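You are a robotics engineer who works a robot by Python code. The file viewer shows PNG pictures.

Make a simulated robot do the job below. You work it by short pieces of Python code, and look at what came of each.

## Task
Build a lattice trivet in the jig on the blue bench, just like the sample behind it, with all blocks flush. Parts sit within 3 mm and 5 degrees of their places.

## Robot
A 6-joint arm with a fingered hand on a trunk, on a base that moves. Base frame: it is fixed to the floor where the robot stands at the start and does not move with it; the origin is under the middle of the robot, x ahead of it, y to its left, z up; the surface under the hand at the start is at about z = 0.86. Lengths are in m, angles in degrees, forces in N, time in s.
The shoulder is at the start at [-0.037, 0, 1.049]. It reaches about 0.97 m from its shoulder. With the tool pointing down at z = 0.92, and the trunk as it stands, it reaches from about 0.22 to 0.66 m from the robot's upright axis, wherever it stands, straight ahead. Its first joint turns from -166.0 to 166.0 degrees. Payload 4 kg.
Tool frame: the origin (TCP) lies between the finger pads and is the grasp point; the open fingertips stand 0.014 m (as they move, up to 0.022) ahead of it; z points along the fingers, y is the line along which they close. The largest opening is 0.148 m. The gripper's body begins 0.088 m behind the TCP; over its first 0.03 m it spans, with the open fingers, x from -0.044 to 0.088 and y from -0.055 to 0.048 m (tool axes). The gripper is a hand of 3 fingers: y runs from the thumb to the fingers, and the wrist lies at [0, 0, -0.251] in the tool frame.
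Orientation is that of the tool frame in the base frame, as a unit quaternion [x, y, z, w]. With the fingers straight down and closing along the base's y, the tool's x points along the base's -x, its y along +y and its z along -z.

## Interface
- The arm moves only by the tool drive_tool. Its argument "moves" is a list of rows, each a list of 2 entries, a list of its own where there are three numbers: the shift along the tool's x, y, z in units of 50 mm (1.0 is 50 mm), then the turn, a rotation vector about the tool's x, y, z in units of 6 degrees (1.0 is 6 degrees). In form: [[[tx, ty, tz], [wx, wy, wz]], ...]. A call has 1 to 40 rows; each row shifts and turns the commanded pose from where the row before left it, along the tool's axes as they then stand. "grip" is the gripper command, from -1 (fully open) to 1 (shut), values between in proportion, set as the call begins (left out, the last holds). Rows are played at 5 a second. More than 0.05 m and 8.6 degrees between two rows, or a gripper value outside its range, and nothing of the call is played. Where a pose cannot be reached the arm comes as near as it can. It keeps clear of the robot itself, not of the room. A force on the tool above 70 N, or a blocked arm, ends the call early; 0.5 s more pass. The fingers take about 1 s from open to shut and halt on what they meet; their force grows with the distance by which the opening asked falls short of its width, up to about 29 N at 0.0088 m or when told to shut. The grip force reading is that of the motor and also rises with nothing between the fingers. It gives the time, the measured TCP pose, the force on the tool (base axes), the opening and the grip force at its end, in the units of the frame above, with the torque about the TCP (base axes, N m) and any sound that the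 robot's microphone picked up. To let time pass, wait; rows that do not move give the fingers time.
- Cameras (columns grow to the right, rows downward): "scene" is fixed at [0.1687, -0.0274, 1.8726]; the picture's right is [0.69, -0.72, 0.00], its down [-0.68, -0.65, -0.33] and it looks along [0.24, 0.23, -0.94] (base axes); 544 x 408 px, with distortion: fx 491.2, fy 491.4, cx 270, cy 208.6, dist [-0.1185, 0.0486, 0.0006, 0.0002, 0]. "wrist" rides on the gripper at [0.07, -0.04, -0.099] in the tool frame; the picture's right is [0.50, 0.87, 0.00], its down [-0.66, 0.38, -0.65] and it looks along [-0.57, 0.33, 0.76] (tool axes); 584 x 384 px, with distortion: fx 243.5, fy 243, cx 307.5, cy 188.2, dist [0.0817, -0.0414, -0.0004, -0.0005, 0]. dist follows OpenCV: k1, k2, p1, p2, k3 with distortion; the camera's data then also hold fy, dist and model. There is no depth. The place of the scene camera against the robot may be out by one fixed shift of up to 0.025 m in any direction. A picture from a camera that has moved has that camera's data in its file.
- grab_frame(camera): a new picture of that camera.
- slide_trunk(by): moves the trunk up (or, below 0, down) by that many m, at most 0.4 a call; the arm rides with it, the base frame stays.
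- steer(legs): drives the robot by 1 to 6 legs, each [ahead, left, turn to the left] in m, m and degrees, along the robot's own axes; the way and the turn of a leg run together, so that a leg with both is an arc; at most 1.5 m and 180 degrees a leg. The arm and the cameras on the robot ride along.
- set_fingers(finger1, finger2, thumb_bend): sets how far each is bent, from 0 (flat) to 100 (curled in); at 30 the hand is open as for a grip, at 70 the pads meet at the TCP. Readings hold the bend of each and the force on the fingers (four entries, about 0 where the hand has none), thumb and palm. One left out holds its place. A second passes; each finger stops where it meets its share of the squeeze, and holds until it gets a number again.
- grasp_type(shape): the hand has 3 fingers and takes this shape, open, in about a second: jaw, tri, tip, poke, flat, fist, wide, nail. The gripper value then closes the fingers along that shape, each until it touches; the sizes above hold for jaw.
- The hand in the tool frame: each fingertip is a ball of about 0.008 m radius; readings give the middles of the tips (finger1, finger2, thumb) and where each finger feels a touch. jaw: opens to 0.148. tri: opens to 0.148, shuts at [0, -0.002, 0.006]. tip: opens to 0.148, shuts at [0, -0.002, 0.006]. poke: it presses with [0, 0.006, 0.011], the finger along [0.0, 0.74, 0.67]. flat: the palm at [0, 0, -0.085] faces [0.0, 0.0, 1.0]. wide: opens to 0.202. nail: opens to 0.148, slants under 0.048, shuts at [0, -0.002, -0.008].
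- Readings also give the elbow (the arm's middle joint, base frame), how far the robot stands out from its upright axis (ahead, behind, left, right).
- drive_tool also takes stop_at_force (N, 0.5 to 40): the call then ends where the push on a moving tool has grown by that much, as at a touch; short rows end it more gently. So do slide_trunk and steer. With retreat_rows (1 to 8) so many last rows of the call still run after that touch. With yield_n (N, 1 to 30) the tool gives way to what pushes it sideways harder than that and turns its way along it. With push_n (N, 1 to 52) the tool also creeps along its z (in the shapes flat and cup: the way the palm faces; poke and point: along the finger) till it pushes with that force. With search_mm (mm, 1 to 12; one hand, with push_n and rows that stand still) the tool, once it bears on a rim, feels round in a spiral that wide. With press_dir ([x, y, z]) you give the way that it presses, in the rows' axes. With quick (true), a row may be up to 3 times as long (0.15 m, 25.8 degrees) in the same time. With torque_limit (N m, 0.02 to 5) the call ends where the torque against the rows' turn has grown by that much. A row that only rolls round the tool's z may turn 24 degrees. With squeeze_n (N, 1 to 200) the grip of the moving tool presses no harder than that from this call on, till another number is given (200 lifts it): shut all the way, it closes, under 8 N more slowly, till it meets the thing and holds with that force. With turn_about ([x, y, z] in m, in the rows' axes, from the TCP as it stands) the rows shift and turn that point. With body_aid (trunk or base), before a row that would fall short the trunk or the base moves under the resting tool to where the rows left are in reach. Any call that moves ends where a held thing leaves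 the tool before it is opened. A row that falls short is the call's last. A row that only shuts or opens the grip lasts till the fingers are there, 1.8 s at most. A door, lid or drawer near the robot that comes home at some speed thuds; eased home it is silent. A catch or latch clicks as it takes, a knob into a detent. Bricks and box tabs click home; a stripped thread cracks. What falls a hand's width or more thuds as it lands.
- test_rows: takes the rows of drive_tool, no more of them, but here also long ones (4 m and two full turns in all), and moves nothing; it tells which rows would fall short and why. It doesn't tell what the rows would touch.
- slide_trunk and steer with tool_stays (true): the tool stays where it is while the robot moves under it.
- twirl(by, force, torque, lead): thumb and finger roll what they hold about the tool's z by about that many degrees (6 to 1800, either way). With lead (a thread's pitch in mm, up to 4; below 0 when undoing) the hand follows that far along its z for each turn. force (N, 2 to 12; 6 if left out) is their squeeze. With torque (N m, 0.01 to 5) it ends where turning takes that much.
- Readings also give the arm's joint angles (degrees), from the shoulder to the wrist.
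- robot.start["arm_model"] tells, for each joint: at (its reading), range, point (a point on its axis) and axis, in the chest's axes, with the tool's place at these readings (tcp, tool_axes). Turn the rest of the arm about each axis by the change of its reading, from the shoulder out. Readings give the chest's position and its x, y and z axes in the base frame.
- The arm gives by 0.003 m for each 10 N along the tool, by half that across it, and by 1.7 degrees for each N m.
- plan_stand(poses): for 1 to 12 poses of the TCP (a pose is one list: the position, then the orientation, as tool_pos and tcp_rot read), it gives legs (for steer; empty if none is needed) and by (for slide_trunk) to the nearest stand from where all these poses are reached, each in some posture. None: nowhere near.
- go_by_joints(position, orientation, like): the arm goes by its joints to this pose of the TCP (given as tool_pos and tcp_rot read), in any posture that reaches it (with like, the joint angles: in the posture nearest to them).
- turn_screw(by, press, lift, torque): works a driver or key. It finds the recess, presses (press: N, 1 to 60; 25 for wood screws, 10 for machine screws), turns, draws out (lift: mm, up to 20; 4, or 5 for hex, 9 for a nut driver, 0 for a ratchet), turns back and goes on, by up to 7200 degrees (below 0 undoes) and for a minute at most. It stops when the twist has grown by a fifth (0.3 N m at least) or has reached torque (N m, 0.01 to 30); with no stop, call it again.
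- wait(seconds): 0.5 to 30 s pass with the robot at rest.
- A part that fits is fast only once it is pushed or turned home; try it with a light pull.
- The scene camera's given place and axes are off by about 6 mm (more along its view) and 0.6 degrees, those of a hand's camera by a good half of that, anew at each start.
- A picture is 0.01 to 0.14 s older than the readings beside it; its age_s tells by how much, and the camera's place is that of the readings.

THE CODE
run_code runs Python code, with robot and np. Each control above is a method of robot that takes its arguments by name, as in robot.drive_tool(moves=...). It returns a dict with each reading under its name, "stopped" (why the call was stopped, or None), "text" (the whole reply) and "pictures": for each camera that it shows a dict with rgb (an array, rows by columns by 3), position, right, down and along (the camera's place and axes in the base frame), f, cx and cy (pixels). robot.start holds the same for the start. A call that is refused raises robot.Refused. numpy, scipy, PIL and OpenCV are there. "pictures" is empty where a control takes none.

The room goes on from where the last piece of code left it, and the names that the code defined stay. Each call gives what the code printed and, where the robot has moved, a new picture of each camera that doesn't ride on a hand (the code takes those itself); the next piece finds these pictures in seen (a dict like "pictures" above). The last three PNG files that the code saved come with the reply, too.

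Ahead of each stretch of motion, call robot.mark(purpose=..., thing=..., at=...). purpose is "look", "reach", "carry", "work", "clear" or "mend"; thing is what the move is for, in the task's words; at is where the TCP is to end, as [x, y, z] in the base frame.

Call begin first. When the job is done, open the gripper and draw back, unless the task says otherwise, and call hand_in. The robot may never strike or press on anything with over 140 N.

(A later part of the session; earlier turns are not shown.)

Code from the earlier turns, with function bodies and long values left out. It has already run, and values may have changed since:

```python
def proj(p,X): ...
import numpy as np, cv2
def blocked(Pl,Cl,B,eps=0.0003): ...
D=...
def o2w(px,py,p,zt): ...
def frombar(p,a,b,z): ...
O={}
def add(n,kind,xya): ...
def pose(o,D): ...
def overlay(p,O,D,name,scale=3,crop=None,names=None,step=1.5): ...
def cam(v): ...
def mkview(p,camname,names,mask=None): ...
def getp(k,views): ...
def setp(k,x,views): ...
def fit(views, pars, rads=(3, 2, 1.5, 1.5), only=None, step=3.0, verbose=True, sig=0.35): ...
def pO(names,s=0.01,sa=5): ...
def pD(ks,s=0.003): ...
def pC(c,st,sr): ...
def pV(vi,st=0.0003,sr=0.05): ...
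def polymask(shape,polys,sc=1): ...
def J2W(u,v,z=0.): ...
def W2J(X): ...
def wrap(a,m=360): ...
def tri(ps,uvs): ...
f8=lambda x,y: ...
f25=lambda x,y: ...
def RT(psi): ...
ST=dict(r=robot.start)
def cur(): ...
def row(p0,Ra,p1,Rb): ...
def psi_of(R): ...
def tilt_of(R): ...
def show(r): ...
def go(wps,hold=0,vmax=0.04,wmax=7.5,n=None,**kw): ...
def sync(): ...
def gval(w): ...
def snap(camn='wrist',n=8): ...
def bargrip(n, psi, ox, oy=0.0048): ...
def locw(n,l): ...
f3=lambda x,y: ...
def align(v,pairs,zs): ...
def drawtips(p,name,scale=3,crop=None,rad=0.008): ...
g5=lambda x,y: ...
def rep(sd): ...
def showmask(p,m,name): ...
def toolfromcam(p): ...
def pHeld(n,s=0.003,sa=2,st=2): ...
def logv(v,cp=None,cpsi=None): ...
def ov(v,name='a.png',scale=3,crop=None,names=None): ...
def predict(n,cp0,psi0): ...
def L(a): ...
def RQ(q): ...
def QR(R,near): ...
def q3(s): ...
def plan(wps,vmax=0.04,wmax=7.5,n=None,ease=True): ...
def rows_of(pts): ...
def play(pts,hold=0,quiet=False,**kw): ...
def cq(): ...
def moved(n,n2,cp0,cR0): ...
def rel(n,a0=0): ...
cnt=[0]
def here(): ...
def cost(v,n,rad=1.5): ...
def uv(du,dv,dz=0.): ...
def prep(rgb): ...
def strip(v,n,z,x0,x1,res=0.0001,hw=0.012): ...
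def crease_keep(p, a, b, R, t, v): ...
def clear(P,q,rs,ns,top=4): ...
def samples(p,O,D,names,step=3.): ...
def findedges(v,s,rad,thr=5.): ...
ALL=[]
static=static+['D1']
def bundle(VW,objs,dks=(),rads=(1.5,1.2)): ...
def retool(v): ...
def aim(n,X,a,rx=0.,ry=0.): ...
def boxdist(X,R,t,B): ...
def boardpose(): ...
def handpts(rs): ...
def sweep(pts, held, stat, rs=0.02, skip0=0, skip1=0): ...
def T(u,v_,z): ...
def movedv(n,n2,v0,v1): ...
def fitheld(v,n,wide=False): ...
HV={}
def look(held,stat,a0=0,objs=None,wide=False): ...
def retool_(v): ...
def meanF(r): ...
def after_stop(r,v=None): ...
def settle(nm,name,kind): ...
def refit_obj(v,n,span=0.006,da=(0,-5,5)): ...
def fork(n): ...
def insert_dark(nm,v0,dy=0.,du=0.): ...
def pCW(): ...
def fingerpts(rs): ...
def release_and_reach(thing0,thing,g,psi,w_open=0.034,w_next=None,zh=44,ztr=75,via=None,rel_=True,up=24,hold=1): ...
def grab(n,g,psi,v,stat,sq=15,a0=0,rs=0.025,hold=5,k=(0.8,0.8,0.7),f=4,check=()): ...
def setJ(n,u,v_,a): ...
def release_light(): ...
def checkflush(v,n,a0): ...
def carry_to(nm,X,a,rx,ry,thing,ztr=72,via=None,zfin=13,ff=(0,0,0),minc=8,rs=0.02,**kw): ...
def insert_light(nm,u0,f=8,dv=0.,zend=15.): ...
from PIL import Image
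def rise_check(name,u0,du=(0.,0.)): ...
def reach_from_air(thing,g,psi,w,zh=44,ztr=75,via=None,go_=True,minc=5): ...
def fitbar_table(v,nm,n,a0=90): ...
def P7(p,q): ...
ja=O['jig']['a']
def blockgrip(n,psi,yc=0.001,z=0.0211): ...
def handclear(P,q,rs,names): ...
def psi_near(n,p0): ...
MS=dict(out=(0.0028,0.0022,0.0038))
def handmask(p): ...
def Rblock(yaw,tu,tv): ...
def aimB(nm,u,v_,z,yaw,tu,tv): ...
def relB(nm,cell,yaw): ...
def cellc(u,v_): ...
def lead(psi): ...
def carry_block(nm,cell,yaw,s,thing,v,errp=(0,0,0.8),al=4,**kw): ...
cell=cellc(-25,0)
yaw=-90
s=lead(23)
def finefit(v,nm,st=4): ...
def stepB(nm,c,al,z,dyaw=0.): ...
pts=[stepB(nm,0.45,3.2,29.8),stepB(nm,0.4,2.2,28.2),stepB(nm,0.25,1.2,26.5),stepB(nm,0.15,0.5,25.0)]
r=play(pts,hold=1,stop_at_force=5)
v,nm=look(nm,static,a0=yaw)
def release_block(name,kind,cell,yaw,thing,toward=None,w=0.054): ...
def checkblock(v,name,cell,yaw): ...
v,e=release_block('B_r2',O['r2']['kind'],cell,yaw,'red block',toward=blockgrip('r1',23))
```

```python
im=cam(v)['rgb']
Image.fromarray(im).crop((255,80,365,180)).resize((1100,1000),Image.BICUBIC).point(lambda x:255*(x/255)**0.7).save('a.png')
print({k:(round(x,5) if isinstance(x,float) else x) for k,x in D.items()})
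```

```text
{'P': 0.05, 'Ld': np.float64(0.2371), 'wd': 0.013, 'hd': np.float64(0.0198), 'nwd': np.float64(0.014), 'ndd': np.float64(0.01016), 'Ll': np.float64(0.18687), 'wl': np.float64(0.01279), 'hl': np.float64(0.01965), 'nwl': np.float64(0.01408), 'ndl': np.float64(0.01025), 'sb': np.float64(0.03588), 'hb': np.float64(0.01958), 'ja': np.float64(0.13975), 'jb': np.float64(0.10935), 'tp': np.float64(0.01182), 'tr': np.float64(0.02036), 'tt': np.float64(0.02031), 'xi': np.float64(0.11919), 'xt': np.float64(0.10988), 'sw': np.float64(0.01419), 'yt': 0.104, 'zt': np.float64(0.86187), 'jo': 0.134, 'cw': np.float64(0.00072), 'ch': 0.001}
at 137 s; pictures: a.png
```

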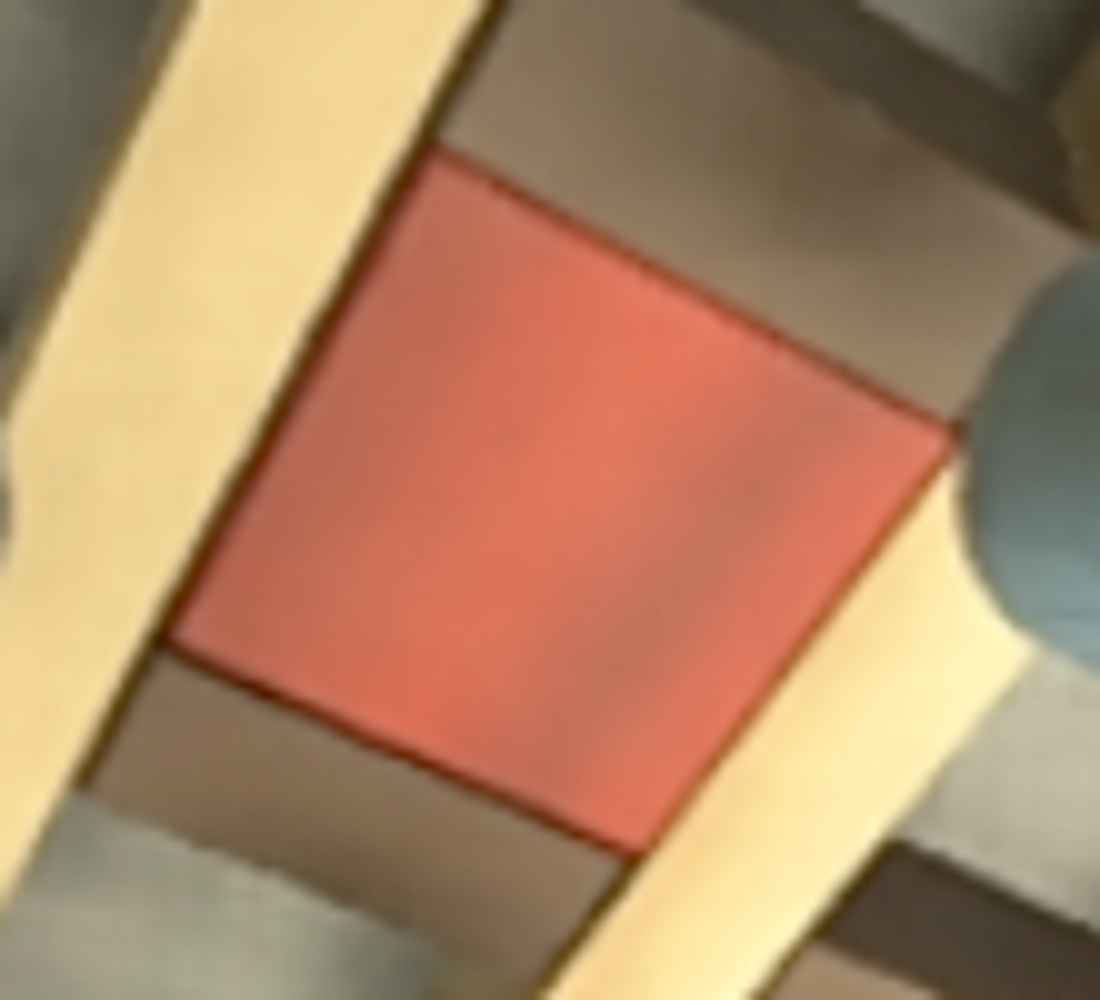

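```python
def pick_block(n,p0,thing,yc=0.003,ztr=74,via=None,check=()):
    psi=psi_near(n,p0);g=blockgrip(n,psi,yc)
    MS['on']=False
    r=reach_from_air(thing,g,psi,0.054,zh=44,ztr=ztr,via=via)
    if not r: return None,None
    v,_=look(None,static,objs=[n]);ov(v,'b.png',1.5)
    psi=psi_near(n,p0);g=blockgrip(n,psi,yc)
    hc=handclear(g,psi,0.035,[m for m in static if m!=n]);print('hand clear',hc)
    if hc[0][0]<6 or np.abs(v['err']).max()>0.006: print('HALT');return v,None
    a0=90*round(wrap(O[n]['a']-ja)/90)
    MS['on']=True
    v,nm=grab(n,g,psi,v,static,sq=8,a0=a0,rs=0.035,hold=4,k=(0.7,0.7,0.8),check=check)
    if nm:
        finefit(v,nm);rel(nm,a0)
    return v,nm
v,nm=pick_block('r1',23,'red block')
ov(v,'a.png',5,crop=(210,60,410,240))
```

```text
8 [(14.2, 'r1', 7), (19.9, 'L3', 0), (20.4, 'D3', 0), (21.1, 'D2', 0)]
t 139.1 stop None p [0.3743 0.3591 0.906 ] uvz [-201.   120.3   44.1] psi 23.07 tilt [0.27 0.41] F [-0.4, 0.5, -0.8] M [-0.01, 0.03, 0.0] w 0.0532 ff 0.0
   err mm [-1.61  1.03  0.13] deg [ 0.41 -0.27 -0.37] j [-42.9, 27.1, 0.0, 92.2, -8.7, 53.1, -65.4] tips [[30.3, 16.8, 6.5], [-29.9, 17.4, 5.9], [0.1, -34.8, 6.0]] fF [0.0, 0.0, 0.0, 0.1, 0.1, 0.0]
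n 412 med|r| 0.242 inl 0.83
 vis-cmd uvz mm [-0.25 -1.73  1.25] deg [ 0.31 -0.35 -0.45]
r1 uvz -202.39 121.34 0.00 yaw -89.34 rx 0 ry 0
hand clear [(18.7, 'jig'), (23.4, 'p1'), (25.5, 'h2')]
clear [(4.4, 'r1', 1), (18.7, 'jig', 2), (23.4, 'p1', 0)]
t 140.5 stop None p [0.3758 0.3576 0.8847] uvz [-199.   121.1   22.8] psi 23.07 tilt [0.27 0.41] F [-0.1, -0.3, 0.1] M [0.0, -0.01, 0.0] w 0.0532 ff 0.1
   err mm [-1.28 -0.75  2.73] deg [ 0.41 -0.27 -0.44] j [-42.4, 29.1, 0.0, 92.9, -8.9, 50.3, -65.4] tips [[30.3, 16.8, 6.5], [-29.9, 17.4, 5.9], [0.1, -34.8, 6.0]] fF [0.0, 0.0, 0.0, 0.0, 0.0, 0.0]
t 142.5 stop None p [0.3758 0.3576 0.8849] uvz [-199.   121.1   23. ] psi 23.07 tilt [0.27 0.41] F [1.5, 0.5, 0.0] M [0.0, -0.02, 0.01] w 0.0311 ff 7.4
   err mm [-1.28 -0.75  2.93] deg [ 0.41 -0.27 -0.44] j [-42.4, 29.0, 0.0, 92.9, -8.9, 50.3, -65.4] tips [[24.0, 12.4, 5.4], [-20.7, 10.2, 5.4], [0.4, -17.1, 5.0]] fF [6.8, 6.3, 0.0, 0.0, 2.2, 0.1]
['mean force: [-0.08, 0.0, 0.29]', 'touch: [[0.0177, 0.0122, 0.0056], [-0.0178, 0.0107, 0.008], [0.0004, -0.0108, 0.0048]]']
n 290 med|r| 0.254 inl 0.82
 vis-cmd uvz mm [ 0.34 -1.27  2.66] deg [ 0.28 -0.41 -0.56]
 cost 0.12 r1h_44 uvz -205.66 122.90 0.55 yaw -1.68 rx 3.67 ry 0.71
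 in hand [-1.4  6.7 22.2]
cost 0.113 r1h_44 uvz -205.62 122.86 0.54 yaw -1.54 rx 3.94 ry 0.72
at 143 s; pictures: scene, b.png, a.png
```

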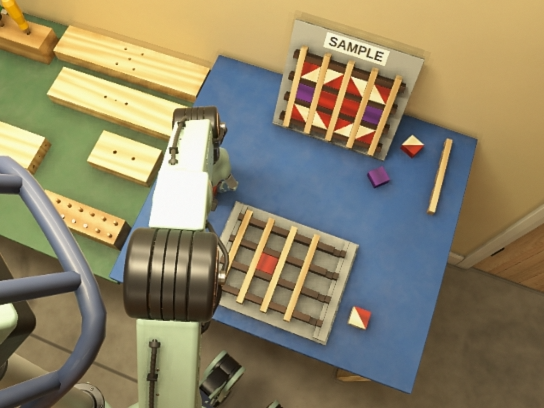

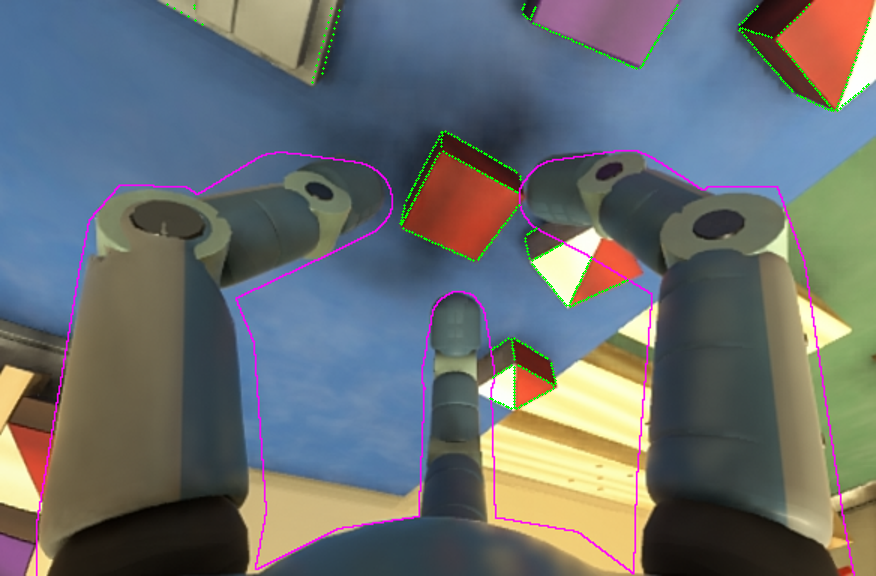

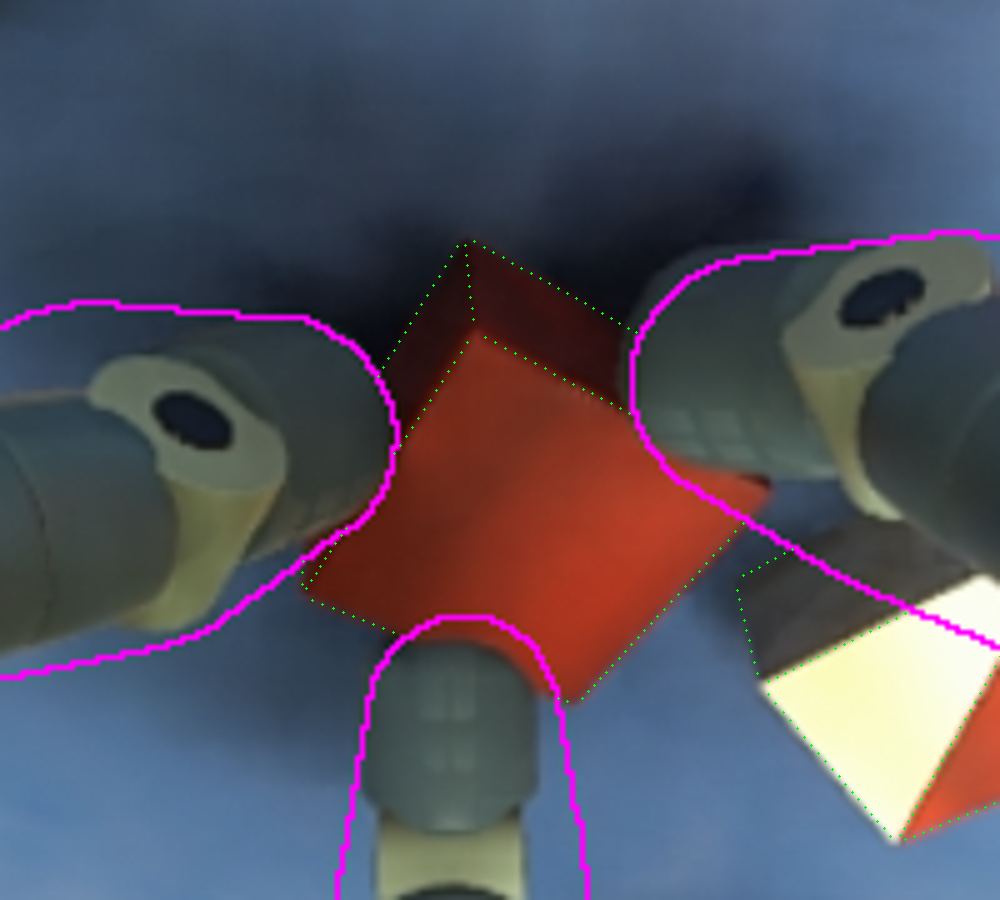

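```python
def place_block(v,nm,cuv,yaw_,thing,ztr=74,via=None,s_=None,stop_after=None):
    global cell,yaw,s
    cell=cellc(*cuv);yaw=yaw_
    psi_end=ST['cpsi']+wrap(ja+yaw-O[nm]['a']);s=lead(psi_end) if s_ is None else np.array(s_);print(cell,s,psi_end)
    r=carry_block(nm,cell,yaw,s,thing,v,ztr=ztr,minc=4,via=via)
    if not r: return v,nm,False
    v,nm=look(nm,static,a0=yaw);finefit(v,nm);e=relB(nm,cell,yaw)
    if cost(v,nm,1.2)>0.25 or abs(e[3])>4 or np.abs(e[:2]+1.5*s).max()>3.5 or abs(e[2]-38.5)>3 or np.abs(e[4:]-4*s).max()>4:
        print('HALT hover');return v,nm,False
    return corner_in(v,nm)
def corner_in(v,nm):
    pts=[stepB(nm,-1.4,4,35.5),stepB(nm,-1.2,4,33.1),stepB(nm,0.0,4,32.6),stepB(nm,0.8,4,32.1)]
    r=play(pts,hold=1,stop_at_force=5)
    v,nm=look(nm,static,a0=yaw);finefit(v,nm);e=relB(nm,cell,yaw)
    if r['stopped'] or cost(v,nm,1.2)>0.25 or abs(e[3])>1.6 or (e[:2]*s).min()<-0.45 or (e[:2]*s).max()>1.3 or e[2]>33.4 or (e[4:]*s).min()<2.2:
        print('HALT corner');return v,nm,False
    return level_in(v,nm,e)
def level_in(v,nm,e):
    pts=[stepB(nm,0.45,3.2,min(30.0,e[2]-1.5)),stepB(nm,0.4,2.2,28.3),stepB(nm,0.25,1.2,26.6),stepB(nm,0.15,0.5,25.0)]
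    r=play(pts,hold=1,stop_at_force=5)
    v,nm=look(nm,static,a0=yaw);finefit(v,nm);e=relB(nm,cell,yaw)
    ok=e[2]<27 and np.abs(e[4:]).max()<3.5 and np.abs(e[:2]).max()<1.3
    if not ok: print('HALT level')
    return v,nm,ok
v,nm,ok=place_block(v,nm,(25,0),-90,'red block')
ov(v,'a.png',5,crop=(210,60,410,240))
```

```text
(np.float64(25.200000000000003), np.float64(-0.10682008541532362)) [ 1. -1.] 25.041972731754157
10 [(15.6, 'D3', 8), (16.9, 'L4', 8), (17.3, 'h2', 1), (17.4, 'L3', 8)] [23.5  0.   0. ] [25.2  8.6  0.1]
t 144.9 stop None p [0.3533 0.0949 0.9192] uvz [34.3 -1.6 57.3] psi 25.2 tilt [0.13 8.93] F [-0.2, 0.2, -0.5] M [-0.03, 0.01, -0.01] w 0.0319 ff 8.2
   err mm [-0.05 -1.37 -1.49] deg [ 0.37 -0.16 -0.32] j [-9.0, 5.0, 0.0, 123.1, 11.1, 40.7, -114.4] tips [[24.5, 12.1, 5.6], [-20.7, 10.2, 5.4], [-0.6, -17.3, 4.2]] fF [8.0, 7.9, 0.0, 0.0, 1.0, 0.1]
n 1621 med|r| 0.351 inl 0.77
 vis-cmd uvz mm [-0.23 -1.75 -1.01] deg [ 0.38 -0.25 -0.52]
 cost 0.118 r1h_45 uvz 23.14 -0.78 37.32 yaw 1.13 rx -4.1 ry 2.47
 in hand [-0.9  6.7 21.7]
cost 0.121 r1h_45 du -2.07 dv -0.69 z 37.30 yaw 1.28 tu 4.18 tv -2.29
t 146.1 stop None p [0.352  0.0948 0.9162] uvz [33.9 -2.9 54.3] psi 23.97 tilt [1.85 9.02] F [-0.2, -0.1, -0.5] M [-0.03, -0.01, 0.03] w 0.032 ff 8.1
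   err mm [-1.57  1.5   0.71] deg [-0.03 -0.14 -0.4 ] j [-8.7, 4.6, 0.0, 124.7, 11.9, 37.9, -114.4] tips [[24.5, 12.1, 5.6], [-20.7, 10.2, 5.4], [-0.6, -17.3, 4.2]] fF [8.5, 8.6, 0.1, 0.0, 0.6, 0.0]
n 1553 med|r| 0.329 inl 0.78
 vis-cmd uvz mm [-1.11 -1.11 -0.11] deg [ 0.12 -0.26 -0.47]
 cost 0.179 r1h_46 uvz 25.52 -1.09 33.27 yaw 0.69 rx -3.53 ry 3.3
 in hand [-0.1  6.5 21.4]
cost 0.168 r1h_46 du 0.37 dv -1.06 z 33.34 yaw 0.74 tu 3.54 tv -3.16
t 147.4 stop None p [0.3536 0.0958 0.9078] uvz [33.6 -1.  45.9] psi 22.98 tilt [0.93 5.21] F [0.1, 1.4, 0.3] M [0.0, 0.02, 0.04] w 0.0324 ff 8.1
   err mm [-1.07  0.61  0.12] deg [-0.03 -0.45 -0.37] j [-11.2, 6.3, 0.0, 123.4, 5.0, 38.5, -105.8] tips [[24.5, 12.1, 5.6], [-20.7, 10.2, 5.4], [-0.6, -17.3, 4.2]] fF [7.7, 7.6, 0.0, 0.0, 1.1, 0.0]
n 1684 med|r| 0.351 inl 0.75
 vis-cmd uvz mm [-0.76 -1.36  0.56] deg [ 0.06 -0.49 -0.32]
 cost 0.109 r1h_47 uvz 25.00 0.33 25.11 yaw -0.06 rx -0.84 ry 1.01
 in hand [-0.8  7.1 22. ]
cost 0.109 r1h_47 du -0.36 dv 0.69 z 24.91 yaw -0.12 tu 1.06 tv -1.27
at 147 s; pictures: scene, a.png
```

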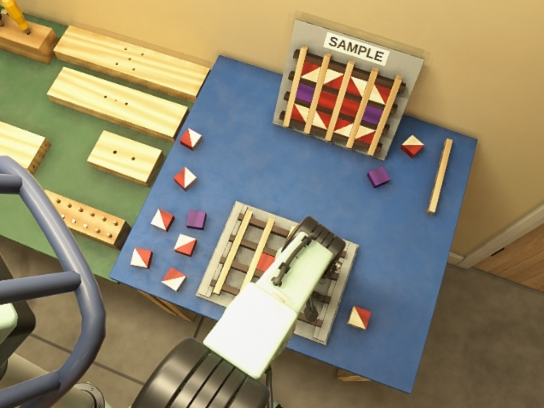

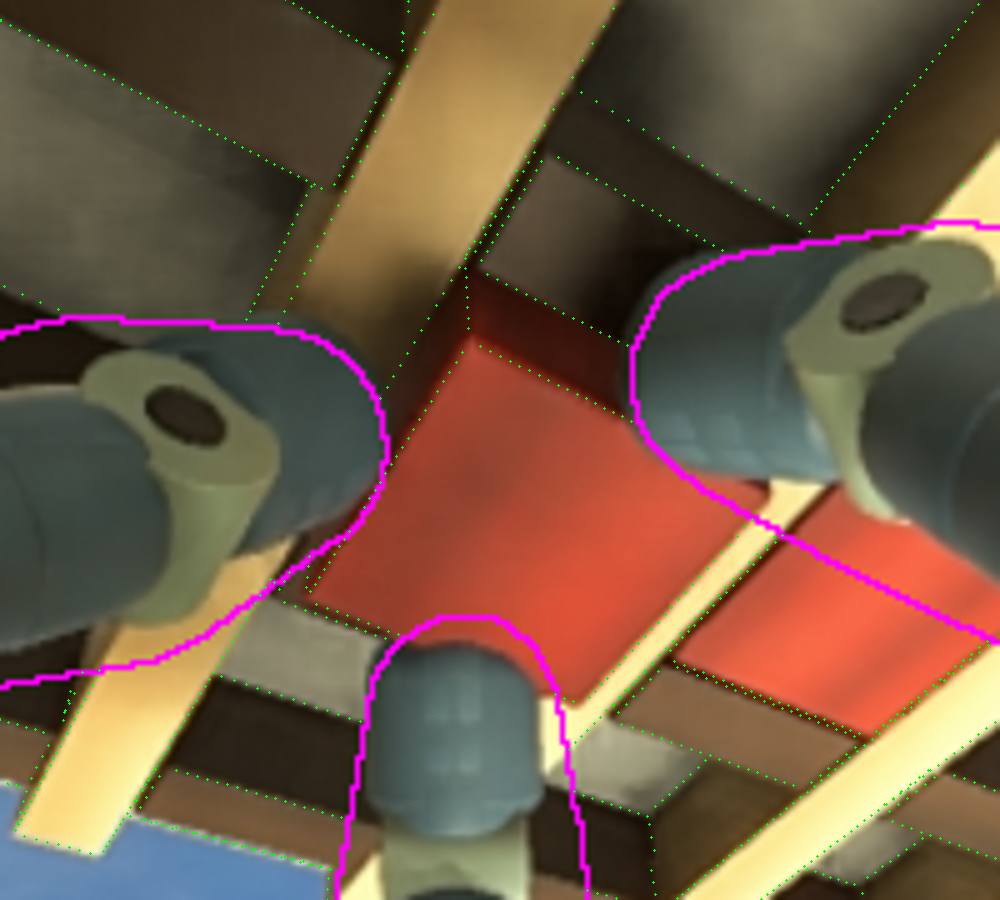

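```python
def redcheck(v,n):
    c=cam(v);R,t=pose(O[n],D);out=[]
    for p in([0.009,0.009],[-0.009,-0.009]):
        px=proj(c,(R@np.array([p[0],p[1],D['hb']])+t)[None])[0];x,y=np.round(px).astype(int)
        out.append(c['rgb'][y-1:y+2,x-1:x+2].reshape(-1,3).mean(0).round())
    ok=out[0][1]/out[0][0]<0.6 and out[1][1]/out[1][0]>0.75
    print('colour at +,+',out[0],' at -,-',out[1],'OK' if ok else 'WRONG');return ok
def crop_raw(v,n,name,half=55,sc=8):
    c=cam(v);R,t=pose(O[n],D);x,y=proj(c,(t+[0,0,D['hb']])[None])[0]
    Image.fromarray(c['rgb']).crop((int(x-half),int(y-half),int(x+half),int(y+half))).resize((half*sc*2,half*sc*2),Image.BICUBIC).point(lambda x:255*(x/255)**0.7).save(name)
v,e=release_block('B_r1','block',cell,yaw,'red block',toward=blockgrip('h1',23))
crop_raw(v,'B_r1','c.png',sc=6)
if e[2]<14.6:
    v,nm=pick_block('h1',23,'red-and-white block',z=0.0203) if False else (None,None)
    _bg=blockgrip
    def blockgrip(n,psi,yc=0.003,z=0.0203): return _bg(n,psi,yc,z)
    v,nm=pick_block('h1',23,'red-and-white block')
    if nm: redcheck(v,nm);ov(v,'a.png',4,crop=(210,60,410,240))
```

```text
t 149.2 stop None p [0.3549 0.099  0.9272] uvz [31.2  1.5 65.3] psi 23.1 tilt [0.69 2.36] F [-0.8, 0.3, 0.0] M [0.02, 0.01, 0.02] w 0.0551 ff 0.2
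   err mm [-0.47 -0.13 -0.48] deg [ 0.26 -0.5  -0.16] j [-13.8, 4.7, 0.0, 121.6, -0.3, 42.5, -99.1] tips [[31.0, 18.0, 4.3], [-29.8, 16.8, 5.2], [0.4, -34.3, 4.9]] fF [0.0, 0.0, 0.0, 0.0, 0.0, 0.0]
n 1764 med|r| 0.313 inl 0.79
 vis-cmd uvz mm [-0.83 -2.28 -0.39] deg [ 0.32 -0.7  -0.35]
[0.08, 0.09, 0.19, 0.4, 0.42] tmp du 0.02 dv 0.55 z 13.43 yaw -0.07 tu -1.22 tv -0.48
12 [(14.2, 'h1', 11), (20.3, 'D3', 0), (20.4, 'L4', 0), (21.2, 'L3', 0)]
t 152.0 stop None p [0.4231 0.4777 0.9087] uvz [-291.3  211.3   46.8] psi 12.29 tilt [0.08 0.35] F [-0.3, -0.3, -0.4] M [0.01, 0.0, 0.0] w 0.0551 ff 0.0
   err mm [-0.4   1.58  2.83] deg [ 0.35 -0.08 -0.39] j [-47.8, 46.4, 0.0, 56.3, -8.1, 70.2, -52.2] tips [[31.0, 18.0, 4.3], [-29.8, 16.8, 5.2], [0.4, -34.3, 4.9]] fF [0.1, 0.0, 0.0, 0.1, 0.2, 0.0]
n 144 med|r| 0.165 inl 0.96
 vis-cmd uvz mm [-0.5  -0.15  3.93] deg [ 0.11 -0.15 -0.47]
h1 uvz -292.68 211.62 0.00 yaw 169.8 rx 0 ry 0
hand clear [(48.1, 'h2'), (118.4, 'p1'), (128.1, 'h3')]
clear [(4.4, 'h1', 0), (48.1, 'h2', 0), (128.9, 'jig', 2)]
t 153.5 stop None p [0.4256 0.4766 0.8806] uvz [-289.4  213.2   18.7] psi 12.29 tilt [0.32 0.26] F [-0.1, 0.3, -0.5] M [-0.04, 0.03, 0.0] w 0.0551 ff 0.0
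   err mm [1.86 0.76 1.57] deg [ 0.27 -0.32 -0.36] j [-47.3, 48.2, 0.0, 57.7, -8.2, 67.0, -52.3] tips [[31.0, 18.0, 4.3], [-29.8, 16.8, 5.2], [0.4, -34.3, 4.9]] fF [0.0, 0.0, 0.0, 0.2, 0.0, 0.0]
t 155.6 stop None p [0.4255 0.4766 0.8809] uvz [-289.4  213.1   19. ] psi 12.29 tilt [0.32 0.26] F [0.7, 0.1, -0.3] M [-0.02, 0.0, -0.01] w 0.0321 ff 8.0
   err mm [1.76 0.76 1.87] deg [ 0.27 -0.32 -0.36] j [-47.3, 48.1, 0.0, 57.8, -8.2, 66.9, -52.3] tips [[23.8, 12.4, 5.0], [-21.6, 10.1, 4.8], [0.0, -16.7, 4.0]] fF [7.3, 7.1, 0.0, 0.1, 2.0, 0.0]
['mean force: [0.12, 0.16, 0.0]', 'touch: [[0.0188, 0.0117, 0.005], [-0.0179, 0.0098, 0.0049], [0.0002, -0.0117, 0.0039]]']
Traceback (most recent call last):
  File "code103", line 17, in <module>
    v,nm=pick_block('h1',23,'red-and-white block')
         ~~~~~~~~~~^^^^^^^^^^^^^^^^^^^^^^^^^^^^^^^
  File "code101", line 12, in pick_block
    v,nm=grab(n,g,psi,v,static,sq=8,a0=a0,rs=0.035,hold=4,k=(0.7,0.7,0.8),check=check)
         ~~~~^^^^^^^^^^^^^^^^^^^^^^^^^^^^^^^^^^^^^^^^^^^^^^^^^^^^^^^^^^^^^^^^^^^^^^^^^
  File "code61", line 11, in grab
    return look(n+'h',stat,a0=a0,wide=True,objs=list(check))
  File "code42", line 28, in look
    fit([v],pV(0,0.001,0.15),rads=(4,3,2,1.5,1.2),only=stat)
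    ~~~^^^^^^^^^^^^^^^^^^^^^^^^^^^^^^^^^^^^^^^^^^^^^^^^^^^^^
ValueError: need at least one array to concatenate
at 156 s; pictures: scene, c.png, b.png
```

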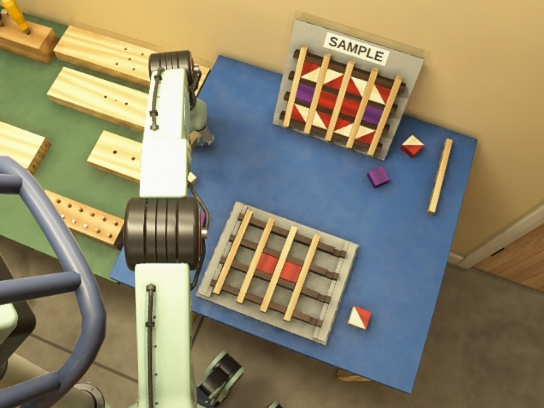

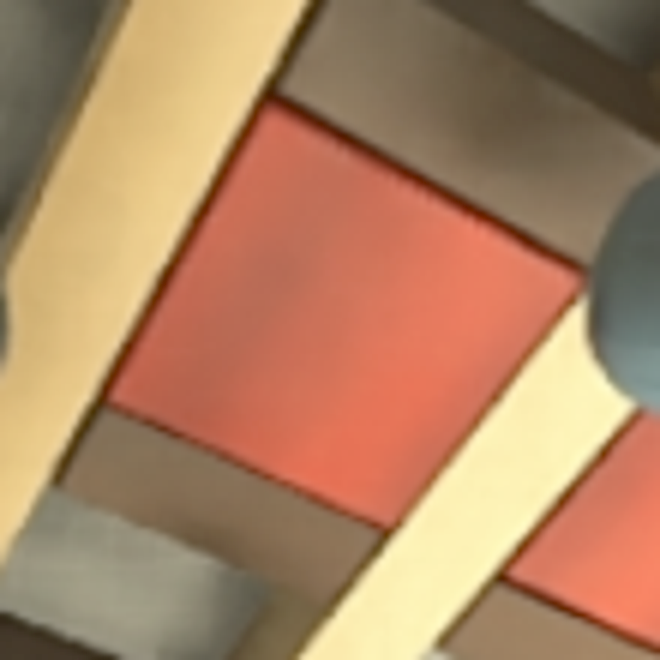

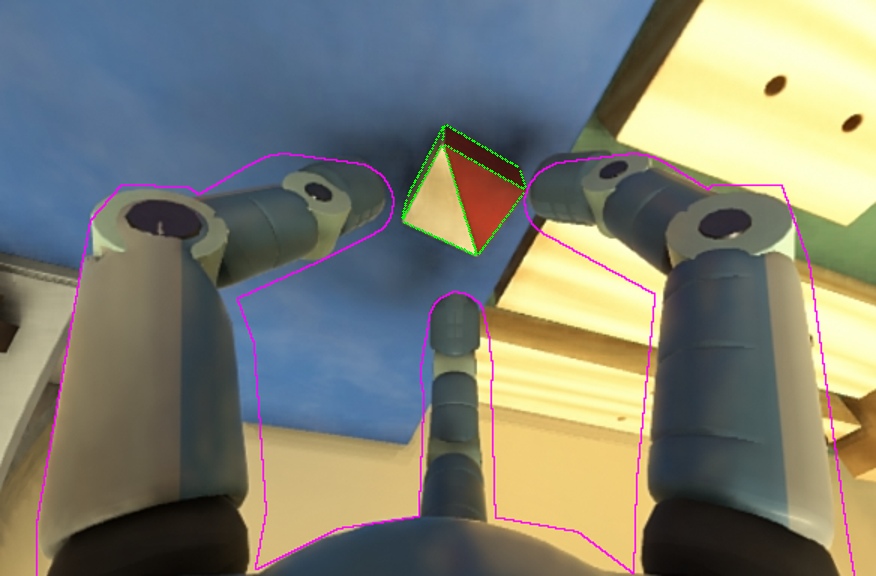

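```python
def look(held,stat,a0=0,objs=None,wide=False):
    W=snap();nm=None
    if held: cnt[0]+=1;nm=held.split('_')[0]+'_%d'%cnt[0]
    v=mkview(W,'wrist',list(stat),handmask(W));v['cp']=ST['cp'].copy();v['cR']=ST['cR']
    def place():
        retool_(v)
        if held in HV: movedv(held,nm,HV[held],v)
        else: O[nm]=dict(O[held]);O[nm].setdefault('rx',0.);O[nm].setdefault('ry',0.)
    if held: place();v['names'].append(nm)
    try: fit([v],pV(0,0.001,0.15),rads=(4,3,2,1.5,1.2),only=stat)
    except ValueError: print('no fixed part in view')
    retool_(v);print(' vis-cmd uvz mm',np.round((W2J(v['tv'])-W2J(ST['cp']))*1e3,2),'deg',np.round(np.degrees((v['Rv']*ST['cR'].inv()).as_rotvec()),2))
    if nm:
        place();c=fitheld(v,nm,wide);HV[nm]=v;print(' cost',round(c,3),end=' ');rel(nm,a0)
        o=O[nm];Ro,to=pose(o,D);print(' in hand',np.round(v['Rv'].inv().apply(to-v['tv'])*1e3,1))
    if objs:
        fit([v],pO(objs,0.001,0.5),rads=(2,1.5,1.2),only=objs,verbose=False)
        for n in objs: rel(n)
    ALL.append(v);return v,nm
print('h1' in static)
v,nm=look('h1h',static,a0=180,wide=True);finefit(v,nm);rel(nm,180)
redcheck(v,nm);ov(v,'a.png',5,crop=(210,60,410,240))
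```

```text
False
no fixed part in view
 vis-cmd uvz mm [0.64 1.9  1.16] deg [ 0.31 -0.18 -0.38]
 cost 0.107 h1h_49 uvz -295.31 215.07 0.71 yaw -11.15 rx 0.35 ry 3.43
 in hand [-0.7  6.7 17.6]
cost 0.107 h1h_49 uvz -295.30 215.05 0.73 yaw -11.16 rx 0.36 ry 3.47
colour at +,+ [155.  52.  31.]  at -,- [177. 153.  96.] OK
at 156 s; pictures: a.png
```

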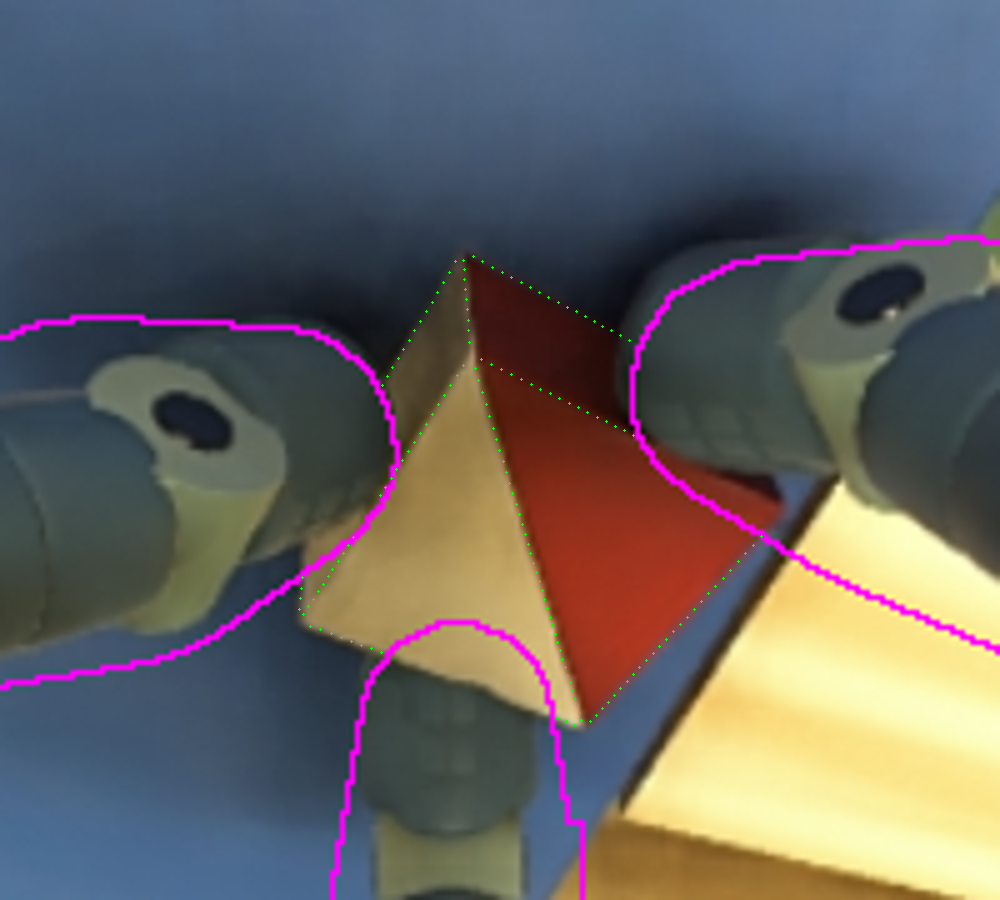

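```python
def inhand(v,nm):
    Ro,to=pose(O[nm],D);return v['Rv'].inv().apply(to-v['tv'])*1e3
def level_in(v,nm,e):
    ze=max(25.0,31.6-(inhand(v,nm)[2]-14.0));z0=min(30.3,e[2]-1.2);zs=np.linspace(max(z0,ze+0.9),ze,4);print('zend',round(ze,1))
    pts=[stepB(nm,0.45,3.2,zs[0]),stepB(nm,0.4,2.2,zs[1]),stepB(nm,0.25,1.2,zs[2]),stepB(nm,0.15,0.4,zs[3])]
    r=play(pts,hold=1,stop_at_force=5)
    v,nm=look(nm,static,a0=yaw);finefit(v,nm);e=relB(nm,cell,yaw)
    ok=e[2]+np.abs(e[4:]).sum()*0.313<29.6 and np.abs(e[4:]).max()<3.5 and np.abs(e[:2]).max()<1.3
    if not ok: print('HALT level')
    return v,nm,ok
v,nm,ok=place_block(v,nm,(25,50),180,'red-and-white block')
ov(v,'a.png',5,crop=(210,60,410,240))
```

```text
(np.float64(25.200000000000003), np.float64(50.07202144093996)) [ 1. -1.] 23.804290786445662
13 [(14.6, 'L4', 11), (15.7, 'D2', 11), (16.4, 'D1', 11), (16.5, 'L3', 11)] [12.6  0.   0. ] [23.9  8.6 -1.1]
t 158.9 stop None p [0.3981 0.1157 0.9156] uvz [32.6 47.7 53.7] psi 23.69 tilt [1.51 8.48] F [0.0, 0.7, 0.4] M [-0.01, 0.02, -0.02] w 0.0313 ff 8.0
   err mm [-1.9  -0.36 -0.32] deg [-0.04 -0.32 -0.56] j [-11.1, 10.6, 0.0, 115.0, 9.4, 41.6, -109.5] tips [[24.4, 10.2, 5.0], [-22.8, 10.4, 5.5], [0.0, -16.7, 4.0]] fF [6.9, 6.6, 0.0, 0.1, 2.6, 0.0]
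n 1411 med|r| 0.434 inl 0.66
 vis-cmd uvz mm [-0.54 -1.97  0.69] deg [ 0.06 -0.34 -0.53]
 cost 0.075 h1h_50 uvz 23.82 50.29 38.18 yaw 0.41 rx -4.06 ry -2.49
 in hand [-1.3  6.4 17.7]
cost 0.074 h1h_50 du -1.36 dv 0.22 z 38.17 yaw 0.29 tu 2.47 tv -4.06
t 160.3 stop None p [0.3994 0.1128 0.9096] uvz [35.7 47.8 47.7] psi 23.65 tilt [ 0.84 10.07] F [-0.1, 0.8, -0.3] M [0.03, -0.01, 0.01] w 0.0316 ff 8.0
   err mm [-0.65 -0.47 -0.  ] deg [ 0.16 -0.29 -0.37] j [-9.7, 11.7, 0.0, 114.9, 12.2, 41.4, -112.9] tips [[23.7, 12.0, 6.2], [-22.2, 9.9, 6.2], [0.0, -16.7, 4.0]] fF [7.4, 8.0, 0.0, 0.0, 1.5, 0.0]
n 1389 med|r| 0.407 inl 0.63
 vis-cmd uvz mm [-0.03 -1.03 -0.14] deg [ 0.12 -0.36 -0.33]
 cost 0.076 h1h_51 uvz 26.42 50.67 31.50 yaw 0.08 rx -5.67 ry -3.2
 in hand [-1.8  6.5 17.5]
cost 0.075 h1h_51 du 1.16 dv 0.65 z 31.45 yaw -0.08 tu 3.29 tv -5.67
HALT corner
at 160 s; pictures: scene, a.png
```

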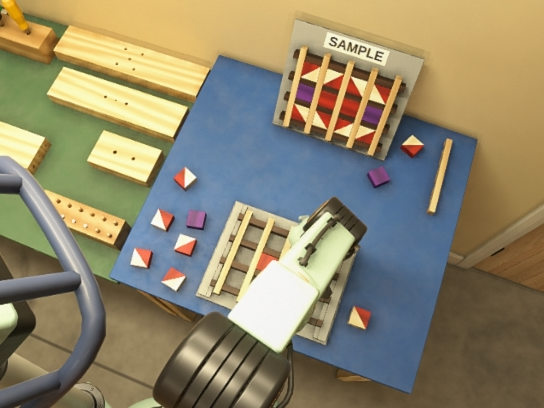

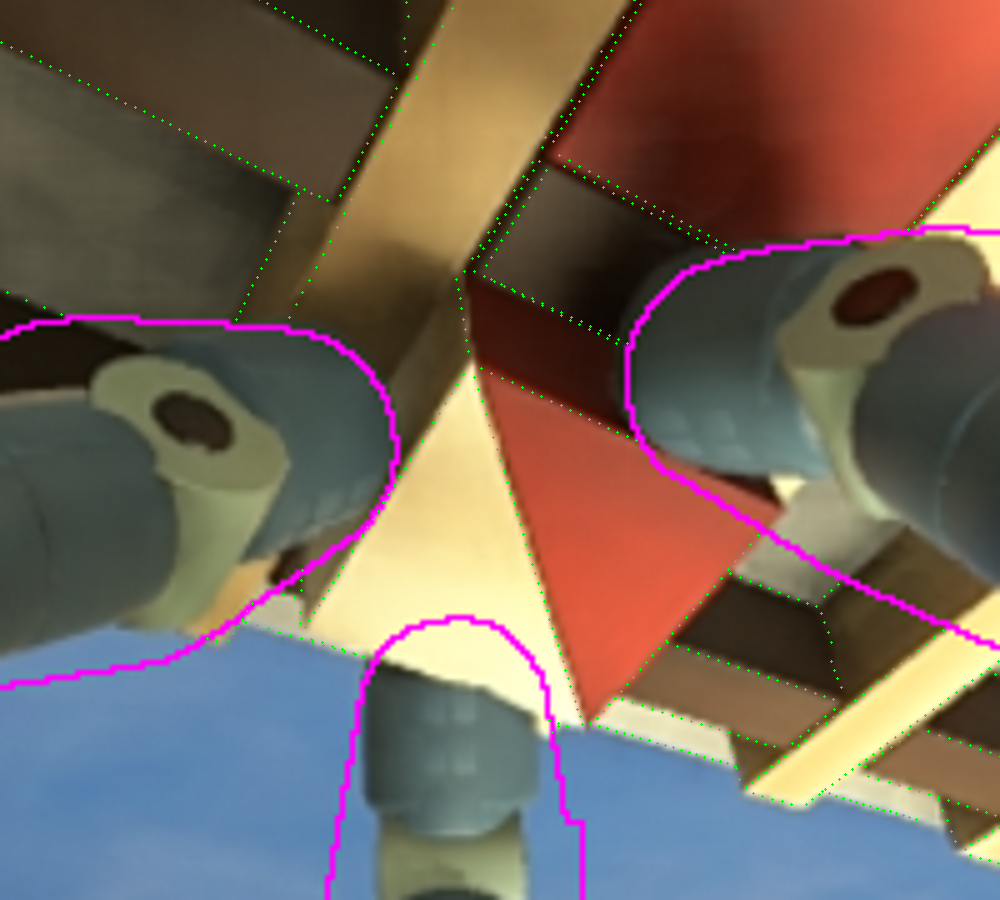

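```python
def level_in(v,nm,e,pre=False):
    ze=max(25.0,31.6-(inhand(v,nm)[2]-14.0));z0=min(30.3,e[2]-1.2);zs=np.linspace(max(z0,ze+0.9),ze,4);print('zend',round(ze,1))
    pts=[stepB(nm,0.5,3.2,zs[0]),stepB(nm,0.4,2.2,zs[1]),stepB(nm,0.25,1.2,zs[2]),stepB(nm,0.15,0.4,zs[3])]
    if pre or (e[:2]*s).min()<-0.2: pts=[aimB(nm,cell[0]+0.7*s[0],cell[1]+0.7*s[1],e[2]-0.1,yaw,e[4],e[5])]+pts
    r=play(pts,hold=1,stop_at_force=5)
    v,nm=look(nm,static,a0=yaw);finefit(v,nm);e=relB(nm,cell,yaw)
    ok=e[2]+np.abs(e[4:]).sum()*0.313<29.6 and np.abs(e[4:]).max()<3.5 and np.abs(e[:2]).max()<1.3
    if not ok: print('HALT level')
    return v,nm,ok
e=relB(nm,cell,yaw)
v,nm,ok=level_in(v,nm,e)
ov(v,'a.png',5,crop=(210,60,410,240));print([l for l in ST['r']['text'].split('\n') if 'touch' in l or 'bend' in l])
```

```text
h1h_51 du 1.16 dv 0.65 z 31.45 yaw -0.08 tu 3.29 tv -5.67
zend 28.0
t 161.7 stop None p [0.3998 0.1149 0.9068] uvz [34.  49.  44.9] psi 22.98 tilt [-2.89  5.6 ] F [0.9, -0.4, 1.3] M [-0.02, 0.02, -0.01] w 0.032 ff 8.1
   err mm [-0.22 -0.36  0.05] deg [ 0.34 -0.3  -0.42] j [-12.1, 14.1, 0.0, 111.0, 5.4, 46.7, -104.8] tips [[22.5, 10.8, 3.9], [-22.5, 9.2, 6.4], [0.0, -16.7, 4.0]] fF [8.1, 8.3, 0.0, 0.0, 3.1, 0.1]
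n 1437 med|r| 0.368 inl 0.72
 vis-cmd uvz mm [ 0.41 -1.28  0.44] deg [ 0.27 -0.33 -0.46]
 cost 0.07 h1h_52 uvz 24.70 50.13 27.40 yaw 0.04 rx 1.07 ry -1.99
 in hand [-2.2  7.4 18.8]
cost 0.072 h1h_52 du -0.62 dv 0.12 z 27.28 yaw 0.04 tu 2.17 tv 1.11
['bend: [61.0, 61.0, 63.0]', 'touch: [[0.018, 0.0109, 0.0048], [-0.0185, 0.0103, 0.0055], [-0.0011, -0.0131, 0.0083]]']
at 162 s; pictures: scene, a.png
```

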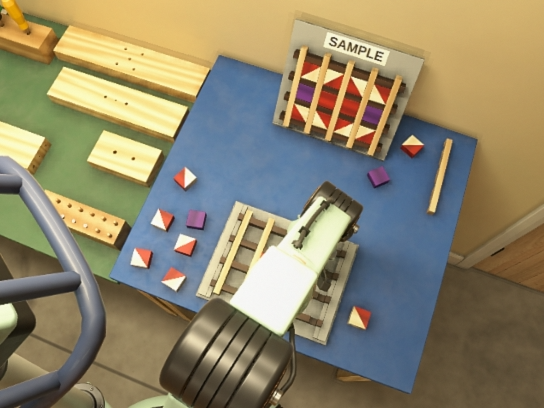

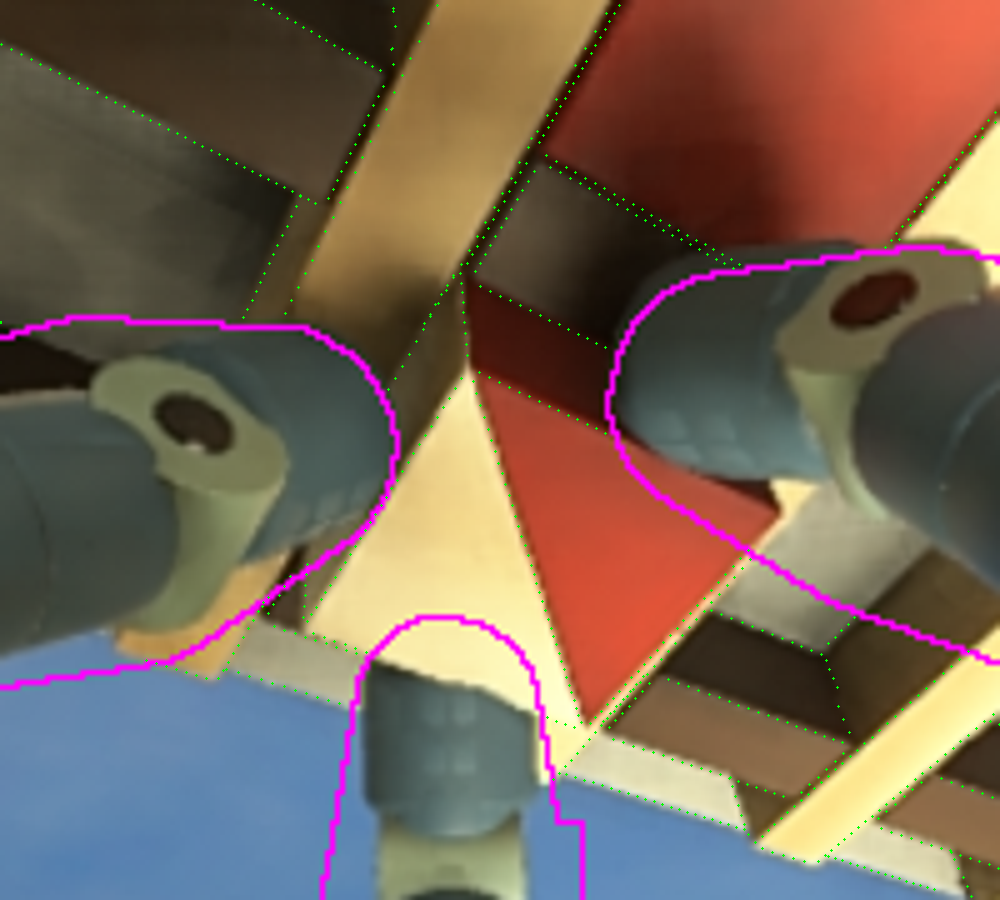

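```python
v,e=release_block('B_h1','half',cell,yaw,'red-and-white block',toward=blockgrip('h2',0))
crop_raw(v,'B_h1','c.png',sc=7);redcheck(v,'B_h1')
```

```text
t 163.5 stop None p [0.3995 0.118  0.9273] uvz [31.  49.9 65.4] psi 22.84 tilt [-1.17  2.33] F [-0.1, 0.1, -0.3] M [0.03, -0.03, -0.02] w 0.0551 ff 0.0
   err mm [ 0.18 -1.2   0.55] deg [ 0.22 -0.1  -0.56] j [-14.7, 11.7, 0.0, 110.7, 0.0, 48.0, -98.5] tips [[29.6, 16.8, 5.5], [-31.6, 18.0, 6.2], [0.3, -34.6, 6.7]] fF [0.0, 0.0, 0.0, 0.1, 0.0, 0.0]
n 1580 med|r| 0.358 inl 0.69
 vis-cmd uvz mm [ 1.34 -1.    0.27] deg [ 0.31 -0.21 -0.44]
[0.05, 0.06, 0.07, 0.13, 0.45] tmp du -0.31 dv -0.58 z 13.04 yaw 0.32 tu 0.28 tv 1.23
colour at +,+ [204.  87.  61.]  at -,- [251. 243. 178.] OK
at 164 s; pictures: scene, c.png
```

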